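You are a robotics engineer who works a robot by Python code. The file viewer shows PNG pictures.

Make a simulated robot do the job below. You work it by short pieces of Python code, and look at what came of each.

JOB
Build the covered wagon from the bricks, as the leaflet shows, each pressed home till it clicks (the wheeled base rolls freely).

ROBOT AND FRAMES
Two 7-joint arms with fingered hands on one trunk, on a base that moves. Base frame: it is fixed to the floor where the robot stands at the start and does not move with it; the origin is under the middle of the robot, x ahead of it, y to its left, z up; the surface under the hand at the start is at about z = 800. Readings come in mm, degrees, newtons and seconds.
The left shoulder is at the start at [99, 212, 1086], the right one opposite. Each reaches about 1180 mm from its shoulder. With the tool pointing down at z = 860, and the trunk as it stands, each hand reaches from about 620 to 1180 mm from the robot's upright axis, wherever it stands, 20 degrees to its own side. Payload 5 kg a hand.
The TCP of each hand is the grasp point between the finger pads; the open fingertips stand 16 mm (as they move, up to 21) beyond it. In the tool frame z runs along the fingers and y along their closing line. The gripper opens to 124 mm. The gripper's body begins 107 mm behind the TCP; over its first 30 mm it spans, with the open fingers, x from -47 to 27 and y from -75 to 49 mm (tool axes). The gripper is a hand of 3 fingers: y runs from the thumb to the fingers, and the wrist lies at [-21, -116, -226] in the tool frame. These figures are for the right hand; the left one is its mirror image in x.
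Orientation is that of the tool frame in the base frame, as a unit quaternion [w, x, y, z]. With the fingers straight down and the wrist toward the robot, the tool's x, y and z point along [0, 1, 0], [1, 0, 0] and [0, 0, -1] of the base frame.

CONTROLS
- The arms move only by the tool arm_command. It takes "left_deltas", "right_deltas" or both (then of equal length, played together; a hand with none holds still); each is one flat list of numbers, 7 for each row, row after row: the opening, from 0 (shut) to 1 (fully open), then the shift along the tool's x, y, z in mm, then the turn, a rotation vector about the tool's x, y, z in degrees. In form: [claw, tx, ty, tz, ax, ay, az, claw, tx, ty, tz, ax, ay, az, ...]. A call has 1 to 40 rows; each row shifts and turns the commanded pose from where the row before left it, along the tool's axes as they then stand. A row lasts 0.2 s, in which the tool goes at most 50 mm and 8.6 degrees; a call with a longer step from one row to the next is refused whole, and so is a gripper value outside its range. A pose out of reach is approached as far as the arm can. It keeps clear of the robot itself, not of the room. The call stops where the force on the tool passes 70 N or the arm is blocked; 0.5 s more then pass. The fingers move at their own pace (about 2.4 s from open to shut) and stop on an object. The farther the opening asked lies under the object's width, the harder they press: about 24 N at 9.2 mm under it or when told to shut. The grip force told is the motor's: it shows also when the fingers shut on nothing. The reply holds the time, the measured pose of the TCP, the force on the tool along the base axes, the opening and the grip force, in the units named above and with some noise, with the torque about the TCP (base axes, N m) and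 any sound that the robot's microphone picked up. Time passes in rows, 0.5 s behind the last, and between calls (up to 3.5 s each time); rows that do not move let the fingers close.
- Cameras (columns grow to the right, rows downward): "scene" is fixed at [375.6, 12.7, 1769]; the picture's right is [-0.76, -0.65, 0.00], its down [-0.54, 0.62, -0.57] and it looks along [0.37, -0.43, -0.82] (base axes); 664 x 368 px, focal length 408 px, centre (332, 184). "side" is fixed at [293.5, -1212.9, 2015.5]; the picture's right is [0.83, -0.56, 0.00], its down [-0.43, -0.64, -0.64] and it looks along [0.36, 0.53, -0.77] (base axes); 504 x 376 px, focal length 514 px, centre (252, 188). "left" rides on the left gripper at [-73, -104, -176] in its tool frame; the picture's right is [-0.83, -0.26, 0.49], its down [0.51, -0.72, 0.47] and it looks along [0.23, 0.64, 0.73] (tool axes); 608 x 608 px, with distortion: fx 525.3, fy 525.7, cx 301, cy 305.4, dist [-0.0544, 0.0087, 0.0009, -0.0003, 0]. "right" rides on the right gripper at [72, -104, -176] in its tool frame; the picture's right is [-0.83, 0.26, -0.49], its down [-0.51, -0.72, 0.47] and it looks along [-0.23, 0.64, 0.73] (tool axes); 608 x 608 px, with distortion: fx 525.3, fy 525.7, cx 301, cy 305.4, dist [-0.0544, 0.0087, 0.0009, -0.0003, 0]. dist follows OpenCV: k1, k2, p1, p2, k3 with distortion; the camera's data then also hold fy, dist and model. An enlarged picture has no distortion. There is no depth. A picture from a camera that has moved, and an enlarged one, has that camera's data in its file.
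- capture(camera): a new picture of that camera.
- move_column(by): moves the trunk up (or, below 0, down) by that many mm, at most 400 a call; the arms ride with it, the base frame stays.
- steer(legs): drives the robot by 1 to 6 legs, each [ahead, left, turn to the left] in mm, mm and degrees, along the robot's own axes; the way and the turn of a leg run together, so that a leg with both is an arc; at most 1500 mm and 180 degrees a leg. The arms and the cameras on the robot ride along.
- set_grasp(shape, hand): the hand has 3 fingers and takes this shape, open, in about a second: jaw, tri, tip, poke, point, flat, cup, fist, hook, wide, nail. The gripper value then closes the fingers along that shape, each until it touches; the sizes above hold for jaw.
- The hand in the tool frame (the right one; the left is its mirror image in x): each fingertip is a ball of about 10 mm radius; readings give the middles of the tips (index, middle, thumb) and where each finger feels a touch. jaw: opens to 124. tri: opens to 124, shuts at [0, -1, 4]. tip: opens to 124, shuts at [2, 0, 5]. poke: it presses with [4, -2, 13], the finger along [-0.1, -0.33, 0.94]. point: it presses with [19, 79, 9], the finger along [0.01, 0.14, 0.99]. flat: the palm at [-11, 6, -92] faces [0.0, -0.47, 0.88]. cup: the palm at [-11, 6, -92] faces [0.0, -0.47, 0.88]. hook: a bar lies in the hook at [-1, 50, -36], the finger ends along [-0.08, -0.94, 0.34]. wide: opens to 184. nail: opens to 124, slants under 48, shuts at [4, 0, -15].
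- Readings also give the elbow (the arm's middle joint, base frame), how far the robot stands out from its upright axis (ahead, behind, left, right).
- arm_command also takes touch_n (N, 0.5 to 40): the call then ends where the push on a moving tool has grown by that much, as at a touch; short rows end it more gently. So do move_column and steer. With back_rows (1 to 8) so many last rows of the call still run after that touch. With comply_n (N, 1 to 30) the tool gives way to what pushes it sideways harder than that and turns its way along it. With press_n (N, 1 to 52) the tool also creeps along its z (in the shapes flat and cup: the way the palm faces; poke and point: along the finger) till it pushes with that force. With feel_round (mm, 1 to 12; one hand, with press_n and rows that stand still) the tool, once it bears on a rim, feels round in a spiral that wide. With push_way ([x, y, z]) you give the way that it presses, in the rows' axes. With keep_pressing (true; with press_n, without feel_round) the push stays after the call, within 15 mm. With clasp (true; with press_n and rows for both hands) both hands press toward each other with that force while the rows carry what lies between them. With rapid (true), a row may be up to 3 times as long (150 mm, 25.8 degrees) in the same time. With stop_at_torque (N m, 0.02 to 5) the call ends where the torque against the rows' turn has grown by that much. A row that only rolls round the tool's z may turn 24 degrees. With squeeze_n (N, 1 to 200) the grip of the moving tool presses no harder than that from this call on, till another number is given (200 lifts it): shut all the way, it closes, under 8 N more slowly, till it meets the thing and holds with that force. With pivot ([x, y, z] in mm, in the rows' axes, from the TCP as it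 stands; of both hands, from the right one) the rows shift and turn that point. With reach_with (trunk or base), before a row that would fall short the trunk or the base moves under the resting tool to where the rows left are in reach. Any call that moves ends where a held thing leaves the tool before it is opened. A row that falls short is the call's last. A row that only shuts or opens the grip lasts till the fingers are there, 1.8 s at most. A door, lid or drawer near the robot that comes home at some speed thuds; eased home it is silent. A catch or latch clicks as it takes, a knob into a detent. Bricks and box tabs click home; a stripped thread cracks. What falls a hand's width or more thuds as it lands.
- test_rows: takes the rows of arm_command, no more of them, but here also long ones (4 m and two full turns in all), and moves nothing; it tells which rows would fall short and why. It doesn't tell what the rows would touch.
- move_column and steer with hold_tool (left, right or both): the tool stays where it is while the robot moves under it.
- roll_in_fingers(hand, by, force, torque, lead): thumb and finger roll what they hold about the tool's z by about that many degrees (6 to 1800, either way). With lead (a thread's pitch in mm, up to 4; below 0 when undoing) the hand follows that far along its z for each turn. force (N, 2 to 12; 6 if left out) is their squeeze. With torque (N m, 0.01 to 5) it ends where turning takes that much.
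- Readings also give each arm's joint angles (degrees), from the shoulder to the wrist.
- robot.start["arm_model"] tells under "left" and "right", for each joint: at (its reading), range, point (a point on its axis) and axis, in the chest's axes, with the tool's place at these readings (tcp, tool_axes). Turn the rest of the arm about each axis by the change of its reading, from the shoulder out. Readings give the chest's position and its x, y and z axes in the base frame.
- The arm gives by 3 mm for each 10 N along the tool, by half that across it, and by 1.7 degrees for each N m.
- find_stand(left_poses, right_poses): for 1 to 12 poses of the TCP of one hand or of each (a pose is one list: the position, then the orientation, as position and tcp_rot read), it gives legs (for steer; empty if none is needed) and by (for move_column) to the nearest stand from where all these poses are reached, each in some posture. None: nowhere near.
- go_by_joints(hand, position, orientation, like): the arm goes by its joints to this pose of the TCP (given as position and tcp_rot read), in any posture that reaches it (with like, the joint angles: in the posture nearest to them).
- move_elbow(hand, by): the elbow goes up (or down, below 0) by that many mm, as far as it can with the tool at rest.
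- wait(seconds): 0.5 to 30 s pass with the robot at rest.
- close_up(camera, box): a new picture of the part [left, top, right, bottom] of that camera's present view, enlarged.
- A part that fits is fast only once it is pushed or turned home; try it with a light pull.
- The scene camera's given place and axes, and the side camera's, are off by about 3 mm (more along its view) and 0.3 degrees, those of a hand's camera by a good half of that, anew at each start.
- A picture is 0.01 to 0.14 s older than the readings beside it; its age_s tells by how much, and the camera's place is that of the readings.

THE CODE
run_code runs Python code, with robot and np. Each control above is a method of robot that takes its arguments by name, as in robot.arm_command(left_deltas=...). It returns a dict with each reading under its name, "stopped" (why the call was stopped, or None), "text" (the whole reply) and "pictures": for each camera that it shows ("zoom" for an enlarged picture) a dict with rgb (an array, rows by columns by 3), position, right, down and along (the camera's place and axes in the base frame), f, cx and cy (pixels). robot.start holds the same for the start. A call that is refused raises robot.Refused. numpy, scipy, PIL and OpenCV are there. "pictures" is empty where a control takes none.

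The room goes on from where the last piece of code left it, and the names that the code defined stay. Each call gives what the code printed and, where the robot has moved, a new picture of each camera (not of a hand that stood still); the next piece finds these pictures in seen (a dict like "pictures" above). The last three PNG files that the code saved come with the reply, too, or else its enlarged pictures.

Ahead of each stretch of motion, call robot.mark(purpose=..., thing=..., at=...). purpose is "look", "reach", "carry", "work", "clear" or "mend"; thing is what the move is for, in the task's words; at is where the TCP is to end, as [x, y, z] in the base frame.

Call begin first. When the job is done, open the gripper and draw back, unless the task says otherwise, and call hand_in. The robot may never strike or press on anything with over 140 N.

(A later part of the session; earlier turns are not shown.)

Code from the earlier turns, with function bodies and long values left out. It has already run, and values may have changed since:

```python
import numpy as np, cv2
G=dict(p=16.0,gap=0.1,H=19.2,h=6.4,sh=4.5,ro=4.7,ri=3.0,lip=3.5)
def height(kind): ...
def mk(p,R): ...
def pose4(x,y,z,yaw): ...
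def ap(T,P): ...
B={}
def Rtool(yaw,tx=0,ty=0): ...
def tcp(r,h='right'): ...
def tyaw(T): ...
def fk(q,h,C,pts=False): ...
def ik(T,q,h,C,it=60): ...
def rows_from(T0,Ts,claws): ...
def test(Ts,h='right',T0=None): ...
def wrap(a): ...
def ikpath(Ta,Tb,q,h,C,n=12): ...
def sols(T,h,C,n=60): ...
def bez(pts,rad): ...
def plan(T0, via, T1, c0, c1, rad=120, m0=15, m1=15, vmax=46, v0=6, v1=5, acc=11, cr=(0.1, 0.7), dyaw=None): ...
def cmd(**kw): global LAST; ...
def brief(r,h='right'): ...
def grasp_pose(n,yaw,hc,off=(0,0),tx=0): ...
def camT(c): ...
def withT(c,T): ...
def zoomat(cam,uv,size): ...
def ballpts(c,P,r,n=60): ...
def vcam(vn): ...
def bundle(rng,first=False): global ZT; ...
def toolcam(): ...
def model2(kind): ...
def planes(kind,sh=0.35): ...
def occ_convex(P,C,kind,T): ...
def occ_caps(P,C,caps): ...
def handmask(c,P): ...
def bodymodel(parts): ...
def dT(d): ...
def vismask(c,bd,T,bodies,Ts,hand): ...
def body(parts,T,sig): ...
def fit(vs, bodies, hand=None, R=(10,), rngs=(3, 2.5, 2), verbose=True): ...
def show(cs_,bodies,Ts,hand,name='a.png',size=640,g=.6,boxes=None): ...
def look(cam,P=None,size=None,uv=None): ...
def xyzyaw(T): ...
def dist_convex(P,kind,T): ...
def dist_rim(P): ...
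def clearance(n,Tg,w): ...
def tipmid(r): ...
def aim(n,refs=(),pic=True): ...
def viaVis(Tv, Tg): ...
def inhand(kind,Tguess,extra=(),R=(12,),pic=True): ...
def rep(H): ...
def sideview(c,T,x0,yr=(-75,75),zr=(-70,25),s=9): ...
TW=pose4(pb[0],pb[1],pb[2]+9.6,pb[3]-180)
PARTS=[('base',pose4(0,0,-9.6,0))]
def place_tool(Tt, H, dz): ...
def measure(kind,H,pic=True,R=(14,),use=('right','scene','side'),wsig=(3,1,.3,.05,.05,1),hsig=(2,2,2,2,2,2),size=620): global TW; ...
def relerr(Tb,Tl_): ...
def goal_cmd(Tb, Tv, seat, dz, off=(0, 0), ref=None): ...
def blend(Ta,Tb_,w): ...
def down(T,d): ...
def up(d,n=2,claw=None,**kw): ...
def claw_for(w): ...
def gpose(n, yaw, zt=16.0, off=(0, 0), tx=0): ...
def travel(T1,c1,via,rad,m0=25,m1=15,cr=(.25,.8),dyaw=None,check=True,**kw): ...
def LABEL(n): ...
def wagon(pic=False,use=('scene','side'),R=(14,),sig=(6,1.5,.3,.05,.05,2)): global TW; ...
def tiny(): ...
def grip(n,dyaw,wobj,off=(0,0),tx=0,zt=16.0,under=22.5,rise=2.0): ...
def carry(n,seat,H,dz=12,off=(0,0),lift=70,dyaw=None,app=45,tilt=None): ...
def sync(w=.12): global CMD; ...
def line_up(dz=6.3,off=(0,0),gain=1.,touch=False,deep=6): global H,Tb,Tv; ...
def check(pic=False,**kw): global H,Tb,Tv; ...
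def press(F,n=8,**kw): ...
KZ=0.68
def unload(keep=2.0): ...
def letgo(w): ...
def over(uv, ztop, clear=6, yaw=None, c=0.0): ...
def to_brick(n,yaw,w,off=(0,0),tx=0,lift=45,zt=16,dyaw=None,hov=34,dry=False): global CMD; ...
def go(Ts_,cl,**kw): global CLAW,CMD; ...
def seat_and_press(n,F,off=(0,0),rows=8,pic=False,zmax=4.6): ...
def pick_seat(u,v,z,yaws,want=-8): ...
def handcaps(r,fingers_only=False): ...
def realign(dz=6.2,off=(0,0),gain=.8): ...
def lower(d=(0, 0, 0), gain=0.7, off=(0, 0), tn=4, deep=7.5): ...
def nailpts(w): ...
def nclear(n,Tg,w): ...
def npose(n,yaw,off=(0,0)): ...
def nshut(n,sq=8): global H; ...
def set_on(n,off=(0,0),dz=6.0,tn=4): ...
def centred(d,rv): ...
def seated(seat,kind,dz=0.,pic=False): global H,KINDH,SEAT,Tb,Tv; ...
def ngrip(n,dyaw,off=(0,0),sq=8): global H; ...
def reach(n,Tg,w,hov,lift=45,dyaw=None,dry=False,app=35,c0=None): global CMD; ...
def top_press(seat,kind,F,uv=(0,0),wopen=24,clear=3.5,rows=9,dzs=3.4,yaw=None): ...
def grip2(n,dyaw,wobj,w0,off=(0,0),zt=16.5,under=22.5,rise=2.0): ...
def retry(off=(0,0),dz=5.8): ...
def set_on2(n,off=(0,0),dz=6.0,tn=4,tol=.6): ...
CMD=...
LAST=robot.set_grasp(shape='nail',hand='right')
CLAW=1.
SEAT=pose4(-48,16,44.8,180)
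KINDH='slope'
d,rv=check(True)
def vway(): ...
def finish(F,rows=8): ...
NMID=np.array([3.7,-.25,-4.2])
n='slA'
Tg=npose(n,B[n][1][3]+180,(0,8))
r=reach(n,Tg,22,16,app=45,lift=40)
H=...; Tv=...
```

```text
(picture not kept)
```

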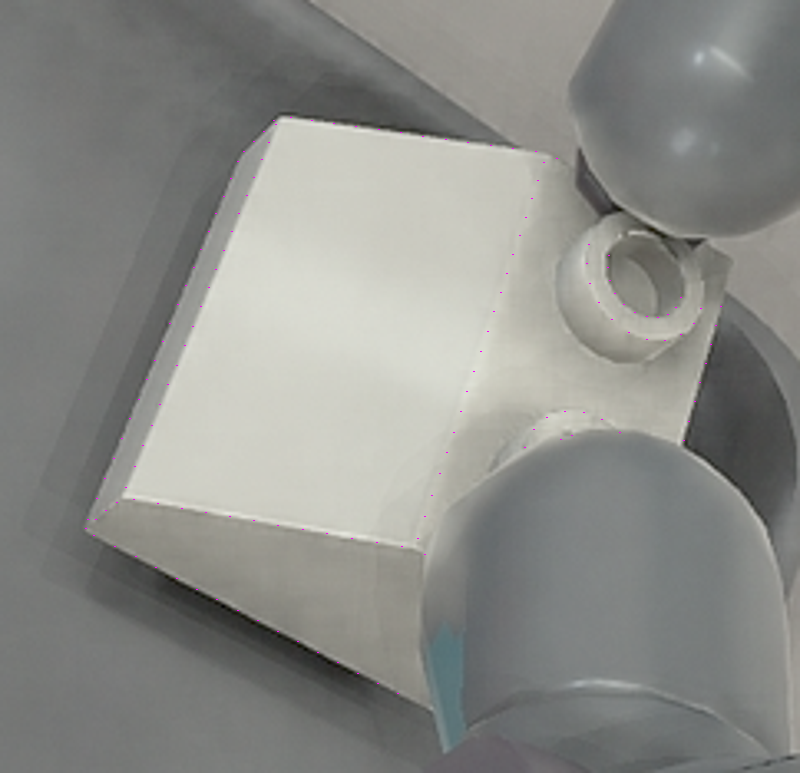

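```python
SEAT=pose4(-16,16,44.8,180); KINDH='slope'
r=carry(n,SEAT,H,13,(3.,0),tilt=True,lift=60)
if r is not None and not r['stopped']:
    d,rv=check()
    d,rv=set_on2(n,(.2,0),tn=3); print(centred(d,rv)); d,rv=check(True)
```

```text
way error [ 0.6 -0.6 -2. ]
t 346.5 p [ 627.8 -779.   902.7] yaw -95.8 tilt [-1.6  0.3] F [0.4, -0.4, -0.1] w 16.5 gf 8.0 tips [4.4, 17.6, -13.6] [3.2, -21.1, -15.8] q [132, 85, -92, 93, 53, -102, 99] el [176, -686, 1096] stopped: None
    {'right_touch': [[3.0, 12.4, -6.1], None, [2.6, -13.1, -5.4]]}
  fit: right/0 82% of 139 | right/1 83% of 1492 | scene/0 67% of 59 | scene/1 80% of 2010 | side/1 83% of 1956
  wagon [ 622.24 -789.66  831.89  -96.31] tool vis-read [-0.69  0.72  0.47] vis-cmd [-0.1   0.16 -1.52]
  brick from its seat (u,v,z) [ 2.86 -0.88 11.05] turn about u,v,z [-2.   -0.21  0.08]
  in hand: bottom centre [11.53 -1.64 15.4 ] up [2.03 1.39] x-axis heading -89.65
t 347.6 p [ 627.4 -777.7  899.5] yaw -96.0 tilt [-1.2  1.8] F [0.2, -0.6, -0.2] w 16.5 gf 7.8 tips [4.4, 17.6, -13.6] [3.2, -21.1, -15.8] q [132, 86, -92, 94, 53, -100, 101] el [171, -682, 1098] stopped: None
    {'right_touch': [[2.6, 12.0, -6.5], None, [2.3, -12.2, -5.6]]}
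  fit: right/0 83% of 139 | right/1 81% of 1443 | scene/0 91% of 58 | scene/1 79% of 1955 | side/1 82% of 1882
  wagon [ 622.21 -789.66  831.86  -96.32] tool vis-read [-0.24  1.36 -1.36] vis-cmd [-1.28  0.1   0.11]
  brick from its seat (u,v,z) [ 0.87 -0.67  6.36] turn about u,v,z [-0.77  0.05  0.05]
  in hand: bottom centre [11.41 -1.61 15.44] up [2.51 1.36] x-axis heading -89.6
t 348.1 p [ 627.9 -775.   899.6] yaw -95.9 tilt [-1.2  2.6] F [-0.3, 0.3, -0.7] w 16.5 gf 8.5 tips [4.4, 17.6, -13.6] [3.2, -21.1, -15.8] q [132, 86, -92, 95, 53, -100, 101] el [169, -685, 1095] stopped: None
    {'right_touch': [[2.6, 11.8, -6.2], None, [2.7, -13.1, -6.4]]}
  fit: right/0 78% of 133 | right/1 81% of 1421 | scene/0 92% of 57 | scene/1 79% of 1922 | side/1 82% of 1872
  wagon [ 622.27 -789.36  831.89  -96.31] tool vis-read [-0.32  0.19 -1.39] vis-cmd [-0.38  2.11 -0.37]
  brick from its seat (u,v,z) [-0.3  -0.32  6.42] turn about u,v,z [-0.14 -0.05  0.04]
  in hand: bottom centre [11.36 -1.51 15.56] up [2.53 1.22] x-axis heading -89.61
t 349.6 p [ 628.7 -775.3  894.8] yaw -95.9 tilt [-1.1  2.5] F [0.1, -0.1, 0.1] w 16.5 gf 8.4 tips [4.4, 17.6, -13.6] [3.2, -21.1, -15.8] q [131, 86, -92, 95, 53, -99, 102] el [169, -685, 1095] stopped: stopped in row 5 (right hand): the force on the tool changed by as much as was asked; the commanded pose now lies on the row's line, as far along as the tool got
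    {'right_touch': [[3.3, 11.6, -7.0], None, [2.6, -14.2, -5.8]], 'stopped in row 5 (right hand)': "the force on the tool changed by as much as was asked; the commanded pose now lies on the row's line, as far along as the tool got"}
  fit: right/0 78% of 125 | right/1 81% of 1385 | scene/0 80% of 56 | scene/1 78% of 1874 | side/1 82% of 1858
  wagon [ 622.14 -789.6   831.92  -96.33] tool vis-read [-0.94 -0.22  0.16] vis-cmd [-0.35 -0.23  4.39]
  brick from its seat (u,v,z) [-0.15  0.06  3.31] turn about u,v,z [-0.32  0.36  0.15]
  in hand: bottom centre [11.37 -1.78 15.4 ] up [2.77 1.63] x-axis heading -89.66
True
  fit: right/0 77% of 125 | right/1 80% of 1385 | scene/0 76% of 56 | scene/1 77% of 1874 | side/1 82% of 1857
  wagon [ 622.12 -789.59  831.95  -96.33] tool vis-read [-0.95 -0.21  0.2 ] vis-cmd [-0.37 -0.23  4.42]
  brick from its seat (u,v,z) [-0.18  0.06  3.34] turn about u,v,z [-0.33  0.43  0.17]
  in hand: bottom centre [11.37 -1.8  15.37] up [2.77 1.7 ] x-axis heading -89.67
at 350 s; pictures: scene, right, side, none.png, a.png
```

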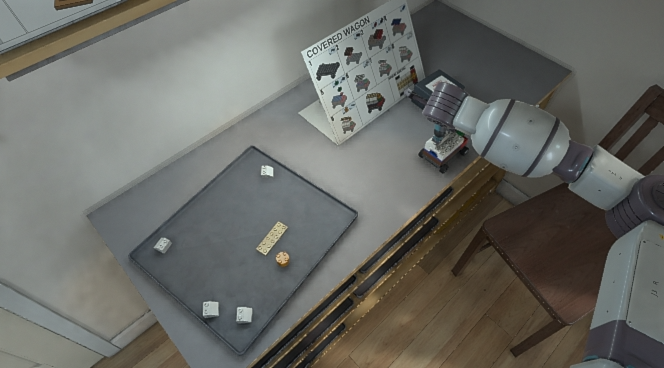

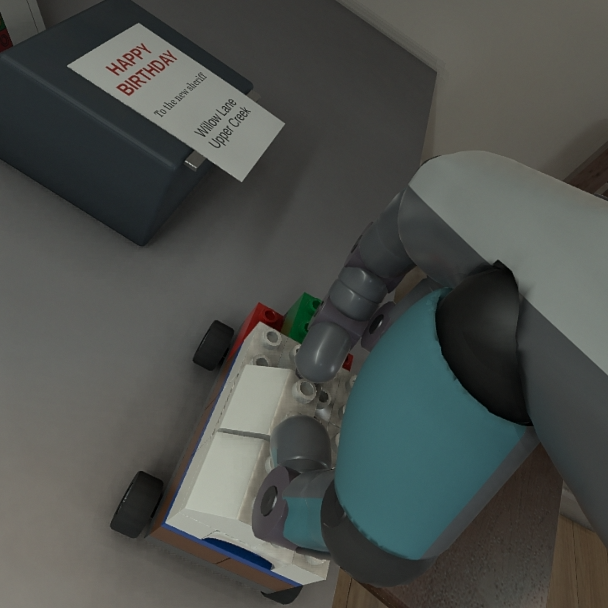

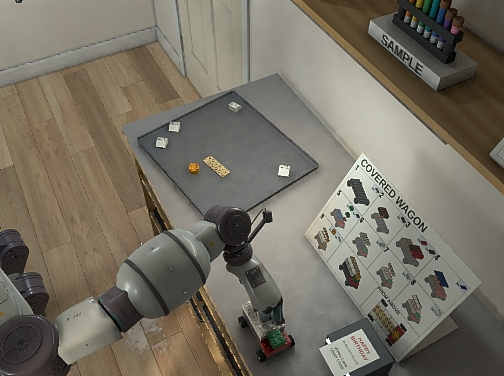

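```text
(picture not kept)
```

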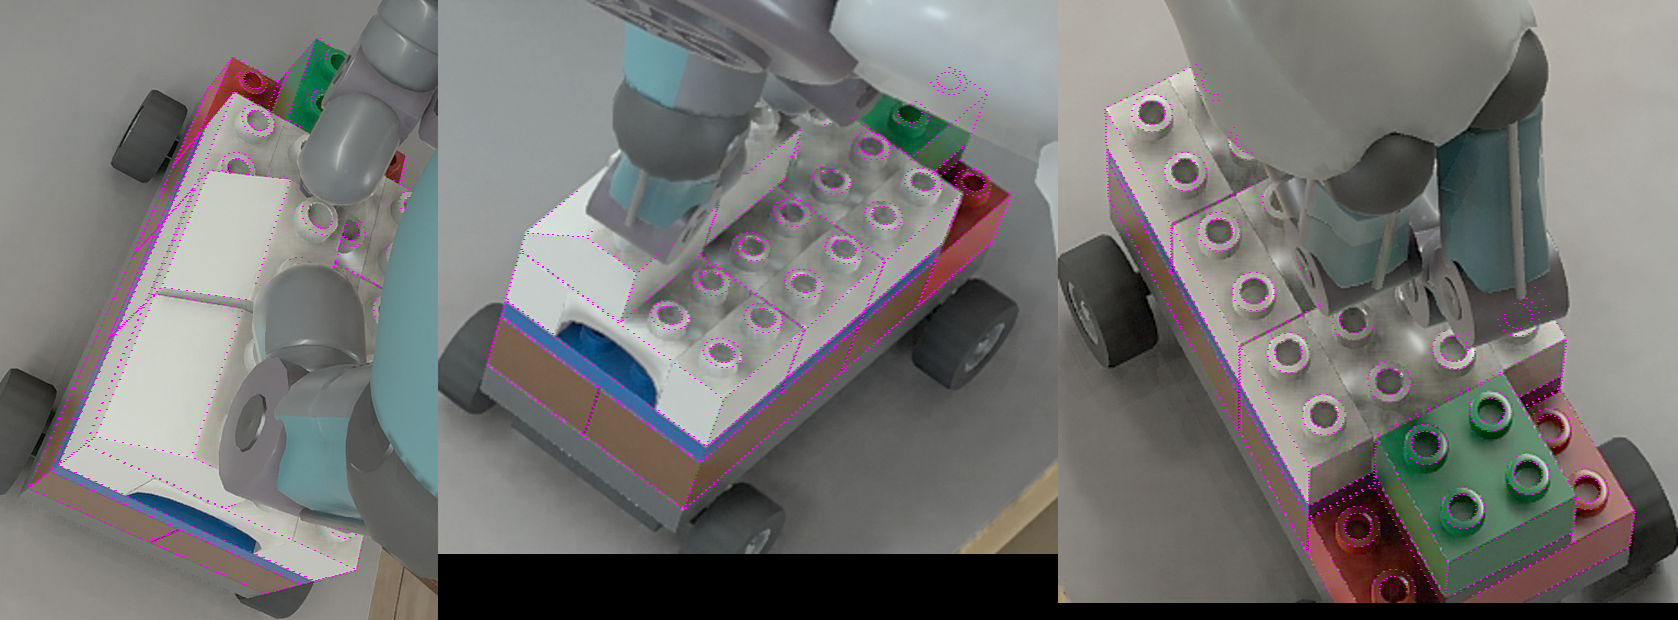

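```python
def top_press(seat,kind,F,uv=(0,0),wopen=22,clear=3.5,rows=9,dzs=3.3,yaw=None):
    unload(1.0); letgo(wopen)
    def tgt():
        P=ap(TW,seat[:3,3]+[uv[0],uv[1],height(kind)+G['sh']+dzs+clear]); R=Rtool(tyaw(CMD) if yaw is None else yaw,-3); return mk(P-R@np.array([3.7,-.6,-4.9]),R)
    T1=tgt(); dz=T1[2,3]-CMD[2,3]; Tu=down(CMD,-dz)
    r=go([down(CMD,-dz*.6),Tu,blend(Tu,T1,.6),T1,T1],[CLAW,CLAW,.02,.02,.02],squeeze_n=3); brief(r)
    if r['right_grip_width']>6: r=go([CMD],[.02]); brief(r)
    d,rv=seated(seat,kind,dzs)
    if np.abs(d[:2]).max()>.6 or abs(rv[2])>1 or d[2]>4.1: print('NOT PRESSED'); return False
    sync(0); e=tgt()[:3,3]-Tv[:3,3]; e[2]=0; print('  hand off by',e.round(1))
    T1=mk(CMD[:3,3]+e,CMD[:3,:3])
    r=go([T1]*rows,[CLAW]*rows,press_n=F,push_way=vway()); brief(r); ok='click' in str(r.get('heard')); print('CLICK' if ok else 'no click')
    seated(seat,kind,0,pic=True)
    return ok
ok=top_press(SEAT,'slope',24,uv=(0,-6))
```

```text
t 350.7 p [ 628.8 -775.2  894.9] yaw -95.9 tilt [-1.3  2.4] F [-0.1, -0.3, 1.5] w 20.5 gf 0.2 tips [5.5, 20.9, -13.1] [3.6, -22.7, -16.7] q [131, 86, -92, 95, 53, -99, 102] el [169, -685, 1095] stopped: None
    {'right_mean force': [0.29, -0.19, 0.59]}
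t 352.2 p [ 629.4 -776.6  902.5] yaw -96.1 tilt [-3.   0.2] F [0.2, -1.1, -0.5] w 4.8 gf 2.4 tips [5.6, 10.3, -13.7] [3.5, -15.6, -16.8] q [131, 84, -92, 94, 51, -102, 100] el [184, -684, 1095] stopped: None
  fit: right/0 81% of 99 | right/1 86% of 1482 | scene/0 82% of 80 | scene/1 76% of 2033 | side/1 84% of 2026
  wagon [ 622.44 -788.27  831.99  -96.34] tool vis-read [ 0.16  0.12 -0.42] vis-cmd [-0.47 -1.24  0.07]
  brick from its seat (u,v,z) [-0.14  0.08  3.41] turn about u,v,z [-0.46  0.26  0.02]
  in hand: bottom centre [10.33 -4.81 21.63] up [0.34 3.42] x-axis heading -89.86
  hand off by [0.8 2.6 0. ]
t 354.1 p [ 631.6 -772.5  892.4] yaw -96.1 tilt [-3.2  0.6] F [4.5, 0.3, 22.8] w 5.2 gf 3.0 tips [6.9, 9.9, -16.7] [2.8, -10.0, -19.7] q [130, 84, -92, 94, 51, -101, 102] el [183, -684, 1093] stopped: None
    {'right_mean force': [2.06, -0.17, 16.49], 'right_touch': [[3.8, 10.9, -7.2], None, [2.0, -8.8, -9.2]], 'heard': 'click'}
CLICK
  fit: right/0 86% of 76 | right/1 84% of 1336 | scene/0 76% of 71 | scene/1 68% of 1951 | side/1 83% of 2008
  wagon [ 622.33 -788.81  832.02  -96.32] tool vis-read [ 0.4   0.33 -0.39] vis-cmd [  1.81   1.86 -10.49]
  brick from its seat (u,v,z) [-0.11 -0.03  0.05] turn about u,v,z [-0.49  0.28 -0.26]
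  in hand: bottom centre [ 8.03  0.65 15.28] up [1.   3.57] x-axis heading -89.53
at 354 s; pictures: scene, right, side, none.png, a.png
```

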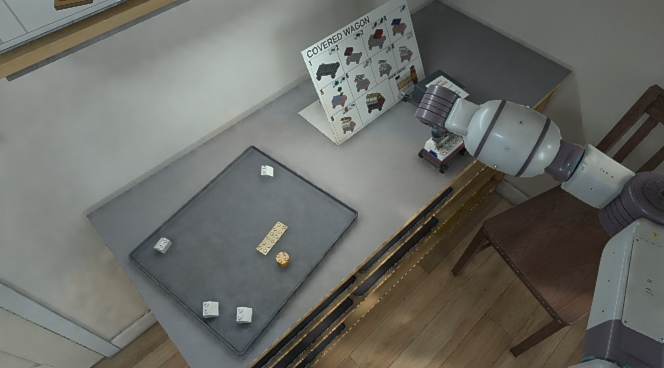

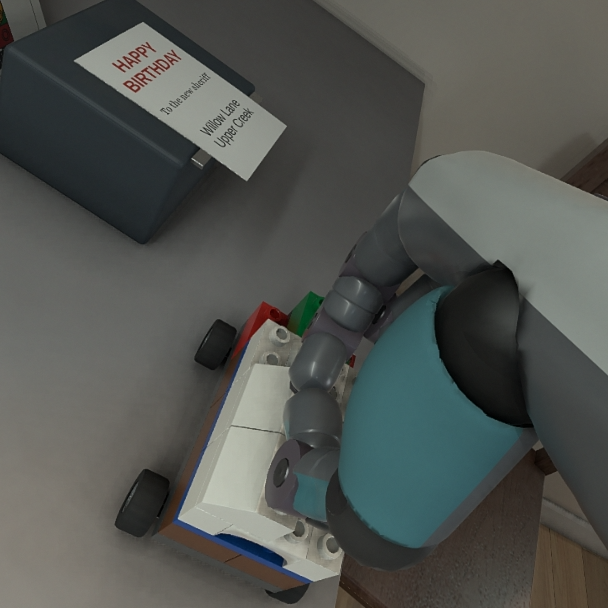

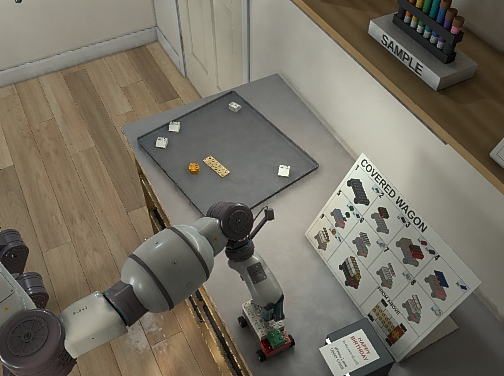

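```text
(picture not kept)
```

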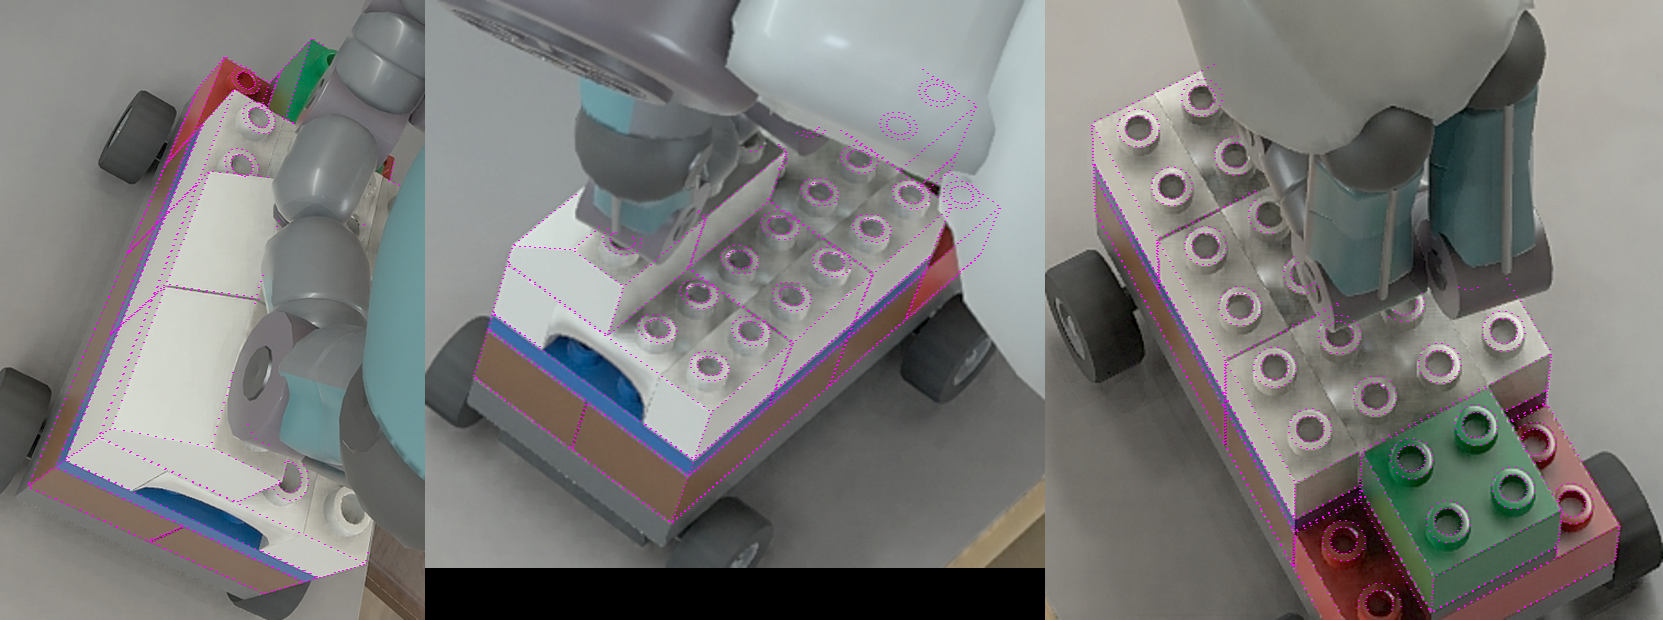

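```python
def liftoff():
    robot.mark(purpose='clear',thing=LABEL(n),at=[float(v) for v in tcp(LAST)[:3,3].round()+[0,0,8]])
    sync(0); d=max(0,LAST['right_contact_force'][2])*KZ+7; T=CMD.copy()
    r=go([down(T,-d*w) for w in(.3,.65,1)],[CLAW,CLAW,max(CLAW,claw_for(9))]); brief(r); sync(1.0 if r['stopped'] else 0)
PARTS.append((KINDH,SEAT))
liftoff()
n='slF'; Tg=npose(n,B[n][1][3]+180,(0,8))
r=reach(n,Tg,22,16,app=45,lift=35)
if r is not None:
    sync(.3); wagon(); print(r['right_fingertips'])
    ok=ngrip(n,180,(0,8)); print(ok)
    if ok: H,Ts,Tv=inhand('slope',tcp(LAST)@H,pic=True); rep(H)
```

```text
t 355.2 p [ 631.1 -773.7  903.7] yaw -96.3 tilt [-3.1  0.2] F [0.2, 0.1, 0.1] w 5.6 gf 0.1 tips [5.9, 13.3, -14.3] [3.0, -14.9, -15.6] q [130, 84, -90, 94, 51, -103, 100] el [182, -683, 1100] stopped: None
  way error [-2.2  1.  -1.3]
t 360.5 p [996.  -57.1 834.7] yaw -74.0 tilt [-0.5  0.2] F [0.0, -0.7, 0.8] w 20.0 gf 0.1 tips [5.2, 20.7, -13.7] [3.0, -21.0, -17.6] q [129, 2, -105, 42, 69, -97, 112] el [577, -193, 1109] stopped: None
  fit: scene/0 82% of 2532 | side/0 88% of 2735
  wagon [ 622.06 -789.82  832.03  -96.33] moved [-0.27 -1.    0.01 -0.01]
[[5.2, 20.7, -13.7], [-13.1, -4.4, -56.0], [3.0, -21.0, -17.6]]
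  fit: right/0 82% of 197
  brick moved [0.29 0.06 0.   0.  ] tool vis-cmd [ 1.58 -0.58  0.1 ] -0.12
t 362.9 p [999.5 -58.5 819.2] yaw -74.0 tilt [-0.5  0.2] F [0.4, -0.8, 0.2] w 21.5 gf 0.1 tips [5.2, 20.7, -13.7] [2.3, -22.3, -16.0] q [128, 2, -105, 40, 68, -96, 112] el [577, -192, 1100] stopped: stopped in row 10 (right hand): the force on the tool changed by as much as was asked; the commanded pose now lies on the row's line, as far along as the tool got
    {'right_touch': [None, None, [-1.7, -14.0, -5.7]], 'stopped in row 10 (right hand)': "the force on the tool changed by as much as was asked; the commanded pose now lies on the row's line, as far along as the tool got"}
  fit: right/0 87% of 167
  brick moved [ 0.27 -0.06 -0.    0.22] tool vis-cmd [ 0.53 -0.86 -0.72] -0.16
  grip point off by [-0.84 -1.49 -1.51]
NOT SHUT
False
at 363 s; pictures: scene, right, side, 1131_zoom.png, 1133_zoom.png, 1136_zoom.png
```

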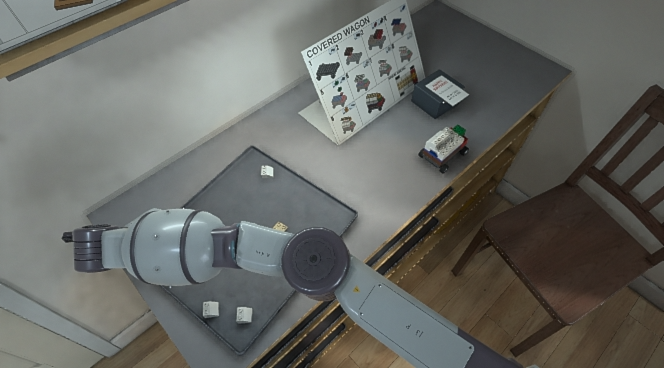

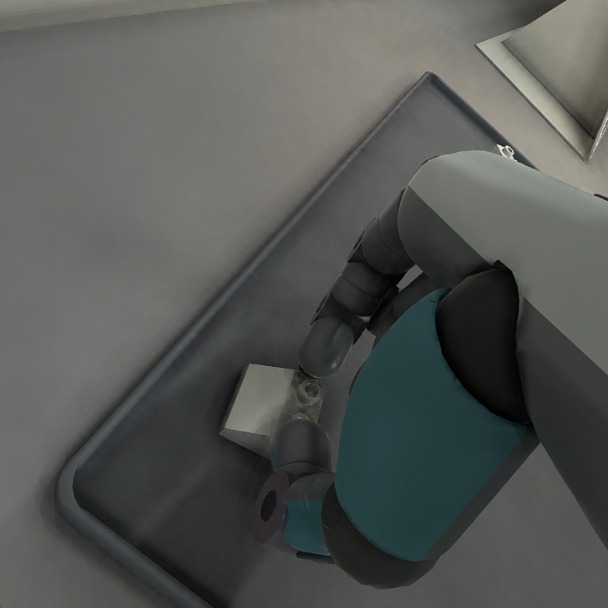

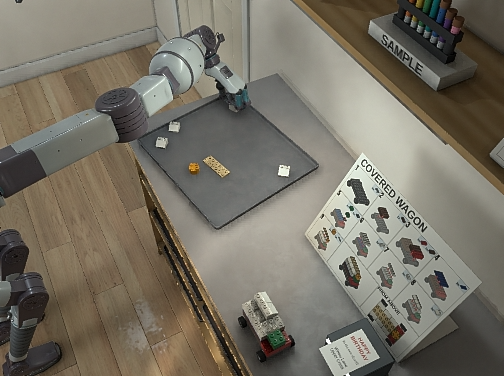

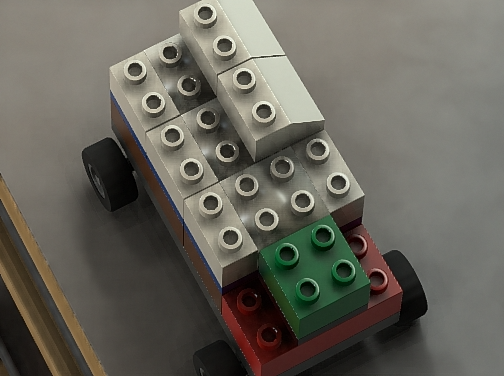

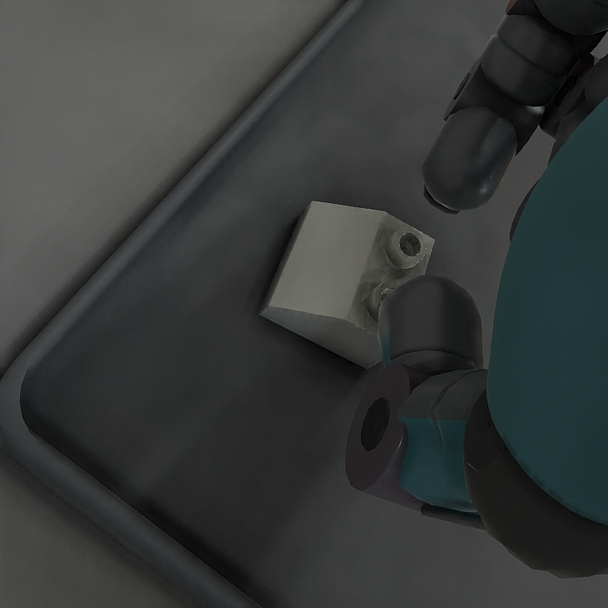

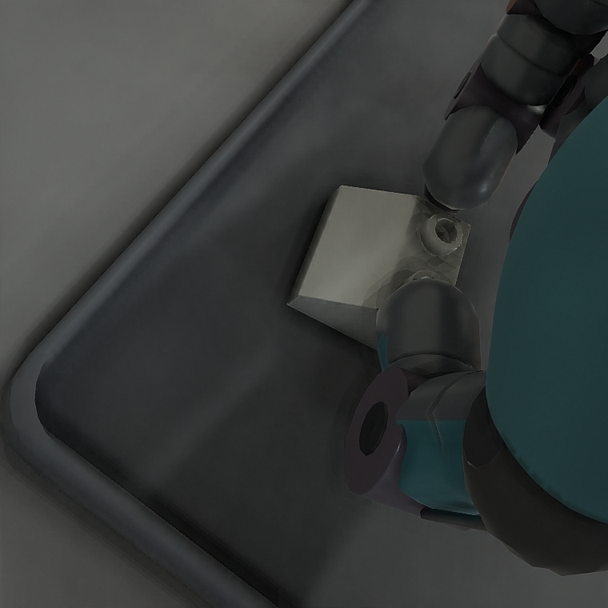

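```python
def gerr(n,off):
    sync(0); Tv=aim(n,pic=False); e=(np.linalg.inv(Tv)@pose4(*B[n][1])@mk([off[0],off[1],height(B[n][0])],np.eye(3)))[:3,3]-NMID; print('  grip point off by',e.round(2)); return e
e=gerr(n,(0,8)); eb=CMD[:3,:3]@e; T0=CMD.copy(); T1=mk(T0[:3,3]+[eb[0],eb[1],eb[2]],T0[:3,:3])
robot.mark(purpose='mend',thing=LABEL(n),at=[float(v) for v in T1[:3,3].round()])
r=go([down(T0,-eb[2]-1.5),down(T1,-1.5),down(T1,-.3)],[CLAW]*3); brief(r)
e=gerr(n,(0,8))
if abs(e[0])<1.5 and -.8<e[1]<1.5 and -.9<e[2]<1.3:
    robot.mark(purpose='reach',thing=LABEL(n),at=[float(v) for v in T1[:3,3].round()])
    ok=nshut(n); print(ok)
    if ok: H,Ts,Tv=inhand('slope',tcp(LAST)@H,pic=True); rep(H)
```

```text
fit: right/0 86% of 168
  brick moved [ 0.13 -0.03 -0.    0.01] tool vis-cmd [ 0.65 -0.89 -0.73] -0.16
  grip point off by [-0.84 -1.49 -1.51]
t 363.9 p [997.8 -57.8 818.6] yaw -74.0 tilt [-0.5  0.2] F [-0.3, -0.2, 1.1] w 21.5 gf 0.0 tips [5.2, 20.7, -13.7] [2.3, -22.3, -16.0] q [128, 2, -105, 41, 68, -97, 113] el [579, -194, 1096] stopped: None
  fit: right/0 85% of 170
  brick moved [0.49 0.29 0.   0.07] tool vis-cmd [0.68 0.71 1.26] -0.1
  grip point off by [ 0.69  1.04 -0.09]
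t 365.6 p [997.8 -57.9 818.2] yaw -74.3 tilt [-0.5  0.2] F [0.1, 0.6, 1.9] w 18.1 gf 7.9 tips [5.0, 18.6, -14.9] [3.4, -19.4, -15.3] q [128, 2, -105, 41, 68, -97, 113] el [577, -194, 1096] stopped: None
    {'right_mean force': [0.42, 0.13, 3.08], 'right_touch': [[3.0, 11.7, -6.0], None, [3.8, -13.2, -5.6]]}
t 366.5 p [997.5 -57.4 829.4] yaw -74.3 tilt [-0.5  0.2] F [0.3, -0.4, -0.1] w 18.0 gf 7.9 tips [5.0, 18.6, -14.9] [3.4, -19.4, -15.3] q [129, 2, -104, 42, 68, -97, 113] el [576, -196, 1104] stopped: None
    {'right_touch': [[3.5, 11.8, -6.5], None, [3.3, -12.9, -5.2]]}
  fit: right/0 86% of 152
  in hand: bottom centre [12.85 -1.63 14.46] up [0.  1.7] x-axis heading -89.26
True
  fit: right/0 86% of 152
  in hand: bottom centre [12.85 -1.63 14.46] up [-0.01  1.71] x-axis heading -89.24
at 367 s; pictures: scene, right, side, none.png, a.png
```

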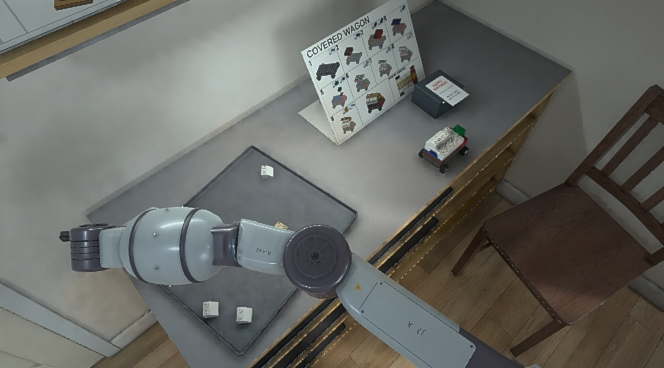

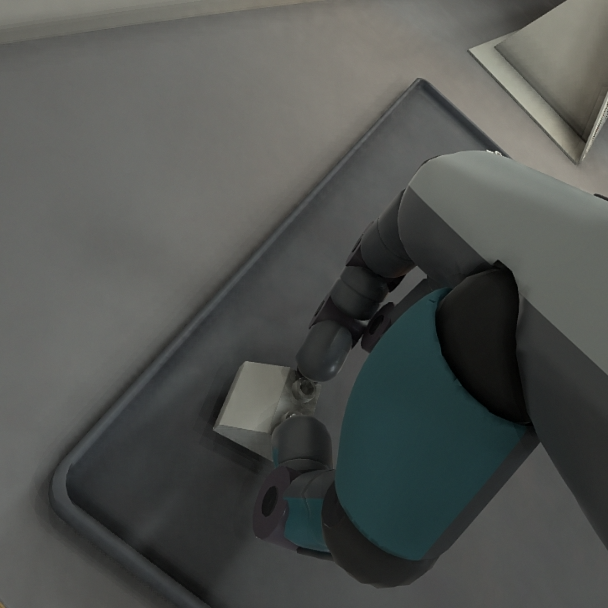

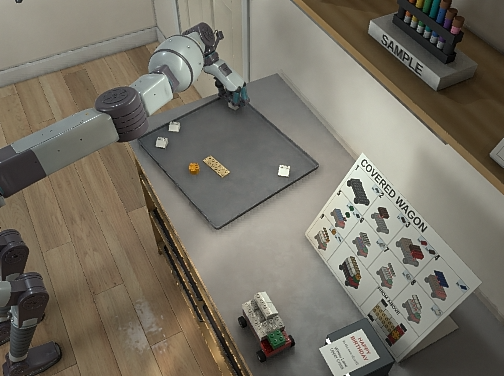

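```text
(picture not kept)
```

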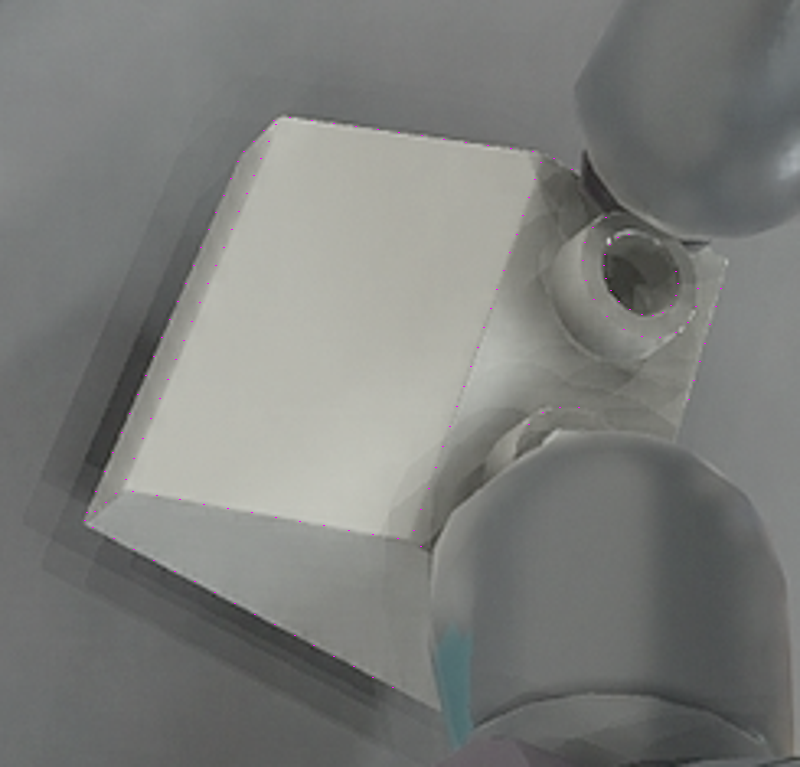

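```python
SEAT=pose4(16,16,44.8,180); KINDH='slope'
r=carry(n,SEAT,H,13,(3.,0),tilt=True,lift=60)
ok=False
if r is not None and not r['stopped']:
    d,rv=check()
    d,rv=set_on2(n,(.1,0),tn=3); print(centred(d,rv))
    if centred(d,rv): ok=top_press(SEAT,'slope',24,uv=(0,-6.5))
    else: check(True)
```

```text
way error [-0.5  0.3  1.4]
t 371.9 p [ 622.4 -810.1  905.7] yaw -95.7 tilt [-1.9 -0.4] F [0.0, 0.1, -0.4] w 18.3 gf 8.4 tips [5.0, 18.6, -14.9] [2.6, -20.1, -17.2] q [149, 85, -110, 90, 53, -98, 96] el [172, -685, 1106] stopped: None
    {'right_touch': [[4.0, 12.4, -6.2], None, [4.5, -12.6, -6.9]]}
  fit: right/0 84% of 153 | right/1 81% of 1199 | scene/0 86% of 60 | scene/1 80% of 2213 | side/1 83% of 1829
  wagon [ 622.15 -789.75  832.1   -96.31] tool vis-read [-0.58 -0.57 -0.66] vis-cmd [-1.12 -0.26  0.7 ]
  brick from its seat (u,v,z) [ 3.91 -1.33 13.06] turn about u,v,z [-1.24 -0.3   0.21]
  in hand: bottom centre [12.77 -1.26 14.97] up [0.87 1.61] x-axis heading -89.55
t 372.9 p [ 624.2 -808.1  898.3] yaw -95.6 tilt [-1.4  1.1] F [-0.3, 0.4, 0.3] w 18.3 gf 8.2 tips [5.0, 18.6, -14.9] [2.6, -20.1, -17.2] q [148, 86, -110, 91, 53, -97, 98] el [169, -688, 1104] stopped: None
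    {'right_touch': [[3.8, 12.9, -5.7], None, [4.3, -12.9, -7.4]]}
  fit: right/0 84% of 136 | right/1 79% of 1203 | scene/0 70% of 54 | scene/1 78% of 2185 | side/1 84% of 1751
  wagon [ 622.18 -789.74  832.12  -96.3 ] tool vis-read [-0.88  0.87  0.54] vis-cmd [-0.5  -0.78 -0.33]
  brick from its seat (u,v,z) [0.3  0.1  7.25] turn about u,v,z [-0.01 -0.27  0.15]
  in hand: bottom centre [12.78 -1.21 14.86] up [0.98 1.32] x-axis heading -89.54
t 374.6 p [ 624.7 -806.7  893.6] yaw -95.5 tilt [-1.4  1.1] F [0.0, 0.3, 0.5] w 18.0 gf 8.2 tips [5.0, 18.6, -14.9] [2.6, -20.1, -17.2] q [148, 86, -110, 91, 53, -97, 98] el [169, -688, 1104] stopped: stopped in row 6 (right hand): the force on the tool changed by as much as was asked; the commanded pose now lies on the row's line, as far along as the tool got
    {'right_touch': [[3.8, 12.0, -5.6], None, [3.6, -12.8, -7.0]], 'stopped in row 6 (right hand)': "the force on the tool changed by as much as was asked; the commanded pose now lies on the row's line, as far along as the tool got"}
  fit: right/0 80% of 128 | right/1 79% of 1203 | scene/0 66% of 57 | scene/1 78% of 2141 | side/1 82% of 1725
  wagon [ 622.16 -789.29  832.07  -96.31] tool vis-read [-1.5   0.01  1.09] vis-cmd [-0.94  1.18  6.89]
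  brick from its seat (u,v,z) [ 0.13 -0.    3.23] turn about u,v,z [0.14 0.05 0.19]
  in hand: bottom centre [12.77 -1.3  14.79] up [0.89 1.61] x-axis heading -89.57
True
t 375.3 p [ 624.7 -806.8  893.6] yaw -95.6 tilt [-1.4  1.1] F [0.1, 0.1, 0.6] w 19.7 gf 0.1 tips [4.5, 19.8, -14.0] [3.0, -20.7, -17.6] q [148, 86, -110, 91, 53, -97, 98] el [169, -688, 1104] stopped: None
    {'right_mean force': [-0.18, 0.14, 0.65], 'right_touch': [None, None, [3.1, -22.1, -6.4]]}
t 376.8 p [ 626.2 -807.2  902.9] yaw -95.7 tilt [-2.8 -0.1] F [-0.4, -0.2, 0.6] w 5.6 gf 3.3 tips [5.9, 11.7, -15.3] [2.3, -14.3, -17.2] q [148, 85, -110, 90, 53, -99, 97] el [174, -681, 1106] stopped: None
  fit: right/0 75% of 104 | right/1 84% of 1203 | scene/0 84% of 76 | scene/1 80% of 2244 | side/1 80% of 1962
  wagon [ 622.32 -788.58  832.06  -96.3 ] tool vis-read [-1.2   1.15 -0.24] vis-cmd [-1.04  0.66  0.53]
  brick from its seat (u,v,z) [ 0.11 -0.03  3.37] turn about u,v,z [-0.49 -0.19  0.09]
  in hand: bottom centre [11.46 -1.94 22.32] up [0.26 2.65] x-axis heading -89.51
  hand off by [1.2 0.  0. ]
t 378.7 p [ 628.5 -804.9  892.5] yaw -95.6 tilt [-3.   0.4] F [1.5, -0.1, 23.3] w 6.4 gf 2.8 tips [5.4, 9.1, -16.9] [2.9, -10.9, -19.1] q [146, 85, -109, 90, 52, -97, 99] el [178, -684, 1105] stopped: None
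    {'right_mean force': [0.14, -0.25, 15.94], 'right_touch': [[1.6, 11.2, -7.7], None, [1.3, -8.6, -8.3]]}
no click
  fit: right/0 67% of 67 | right/1 83% of 1198 | scene/0 84% of 92 | scene/1 78% of 2187 | side/1 81% of 1925
  wagon [ 622.17 -789.17  832.18  -96.31] tool vis-read [-1.14  0.9  -0.06] vis-cmd [ -0.05   3.16 -10.46]
  brick from its seat (u,v,z) [ 0.43 -0.08  1.25] turn about u,v,z [ 4.51 -0.23 -0.  ]
  in hand: bottom centre [ 8.99  1.65 14.36] up [-4.17  2.72] x-axis heading -89.28
at 379 s; pictures: scene, right, side, none.png, a.png
```

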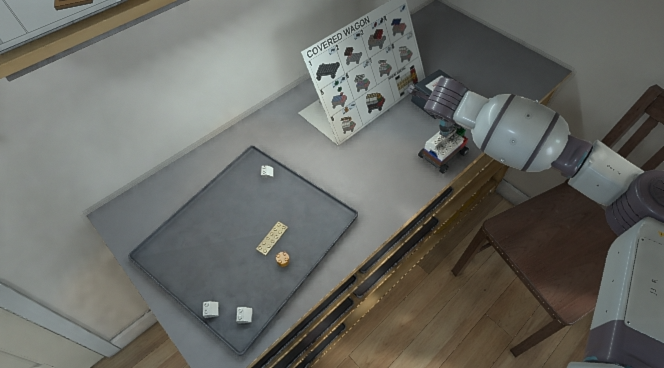

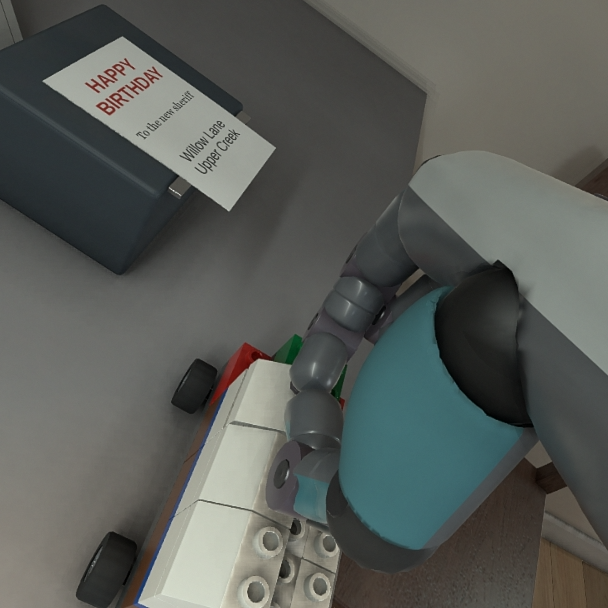

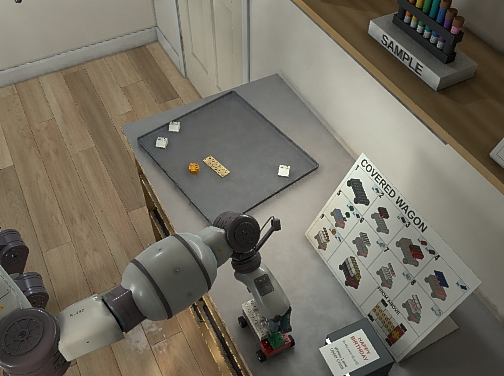

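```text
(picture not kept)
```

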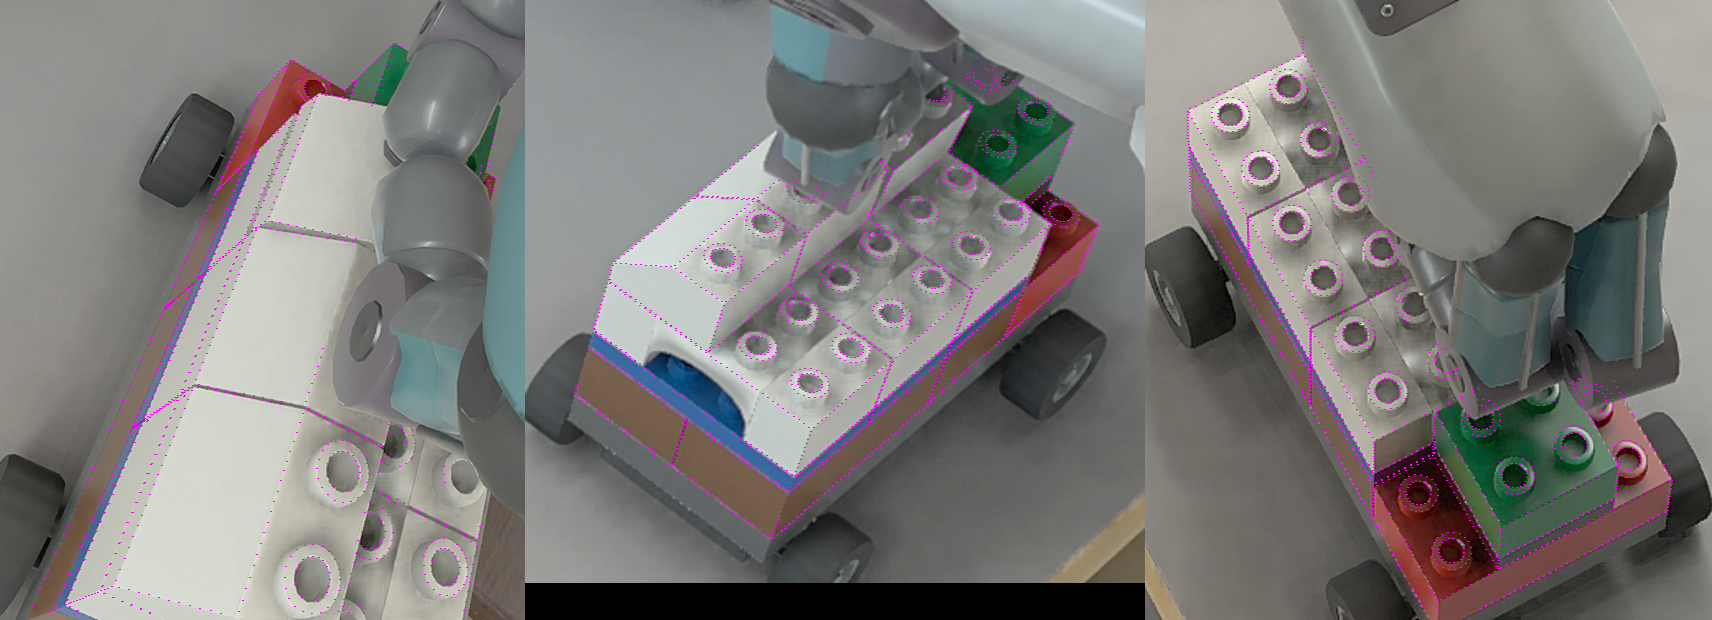

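```python
sync(0); T1=mk(CMD[:3,3]+.7*TW[:3,1],CMD[:3,:3])
robot.mark(purpose='work',thing=LABEL(n),at=[float(v) for v in T1[:3,3].round()])
r=go([T1]*6,[CLAW]*6,press_n=33,push_way=vway()); brief(r); ok='click' in str(r.get('heard')); print('CLICK' if ok else 'no click')
d,rv=seated(SEAT,'slope',0,pic=True)
```

```text
t 380.2 p [ 630.2 -805.1  890.4] yaw -95.6 tilt [-3.2  0.7] F [1.9, -0.1, 34.2] w 7.3 gf 2.2 tips [7.3, 10.5, -16.5] [3.3, -8.9, -19.6] q [145, 84, -109, 90, 52, -97, 99] el [178, -687, 1108] stopped: None
    {'right_mean force': [2.92, -0.38, 30.26], 'right_touch': [[3.0, 12.5, -8.6], None, [0.0, -7.9, -9.8]], 'heard': 'click'}
CLICK
  fit: right/0 89% of 66 | right/1 84% of 1214 | scene/0 70% of 81 | scene/1 77% of 2185 | side/1 82% of 1944
  wagon [ 622.23 -789.07  832.12  -96.32] tool vis-read [-0.83  1.72 -0.05] vis-cmd [ 0.17  1.59 -2.15]
  brick from its seat (u,v,z) [ 0.13 -0.08 -0.06] turn about u,v,z [-0.6  -0.01 -0.22]
  in hand: bottom centre [ 7.06  2.05 13.7 ] up [1.14 3.24] x-axis heading -89.01
at 380 s; pictures: scene, side, a.png
```

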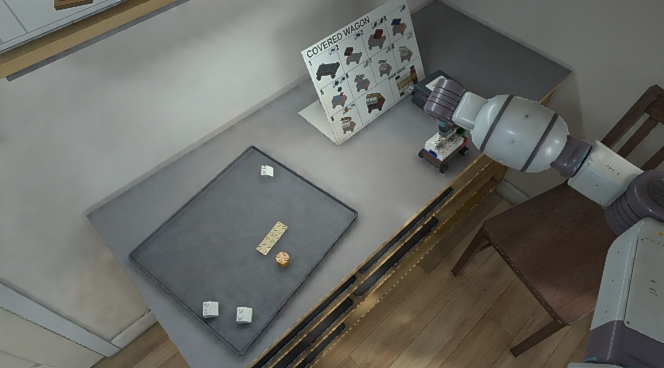

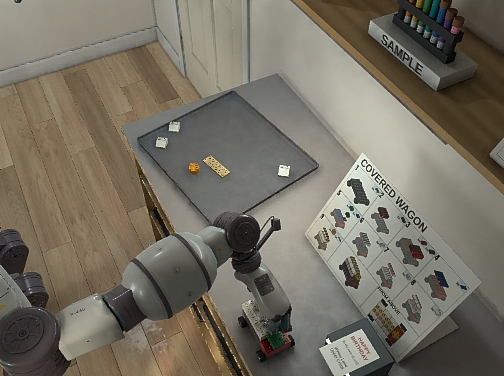

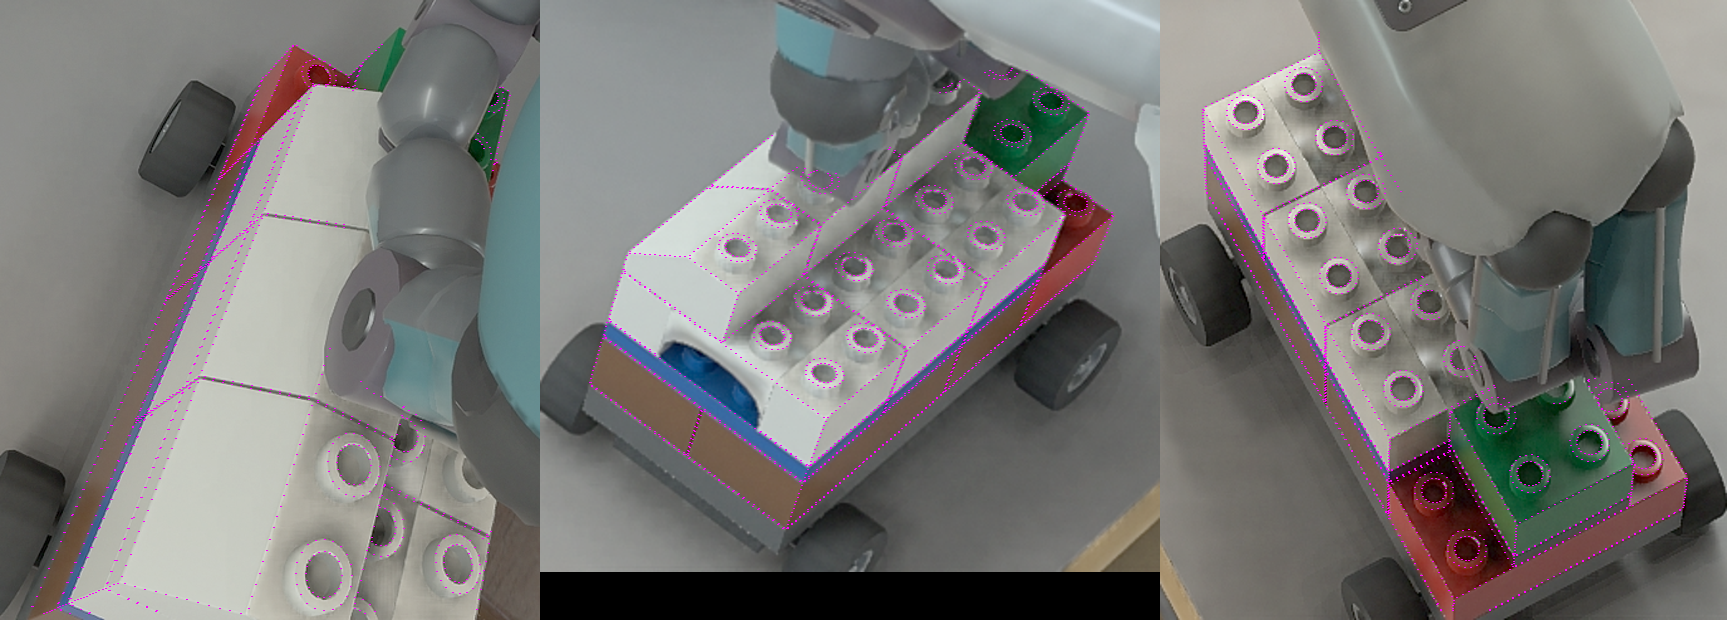

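```python
PARTS.append((KINDH,SEAT))
liftoff()
NT=-3.; NMID=np.array([3.7,0.,-4.8])
n='slB'; Tg=npose(n,B[n][1][3],(0,7.5))
r=reach(n,Tg,22.5,14,app=45,lift=35)
if r is not None:
    sync(.3); wagon(); print(r['right_fingertips'])
    Tv=aim(n,pic=True)
```

```text
t 381.5 p [ 626.6 -807.1  903.8] yaw -96.0 tilt [-2.9 -0.1] F [0.3, 0.7, -0.6] w 7.9 gf 0.1 tips [4.9, 14.1, -14.3] [2.8, -15.3, -17.1] q [146, 84, -107, 90, 52, -99, 97] el [180, -687, 1103] stopped: None
  way error [0.  0.4 0.6]
t 385.6 p [ 972.9 -390.7  834. ] yaw -45.2 tilt [-3.2 -0.1] F [0.6, 0.3, 0.4] w 19.4 gf 0.1 tips [5.1, 21.5, -14.2] [3.3, -22.0, -17.4] q [132, 42, -106, 74, 57, -74, 86] el [476, -505, 1125] stopped: None
  fit: scene/0 42% of 2538 | side/0 86% of 2741
  wagon [ 621.67 -793.22  832.1   -96.34] moved [-0.56 -4.14 -0.02 -0.02]
[[5.1, 21.5, -14.2], [-13.1, -5.5, -56.9], [3.3, -22.0, -17.4]]
  fit: right/0 86% of 150
  brick moved [ 0.25  0.66 -0.    0.03] tool vis-cmd [ 0.88  0.15 -1.49] 0.03
at 386 s; pictures: scene, right, left, side, a.png
```

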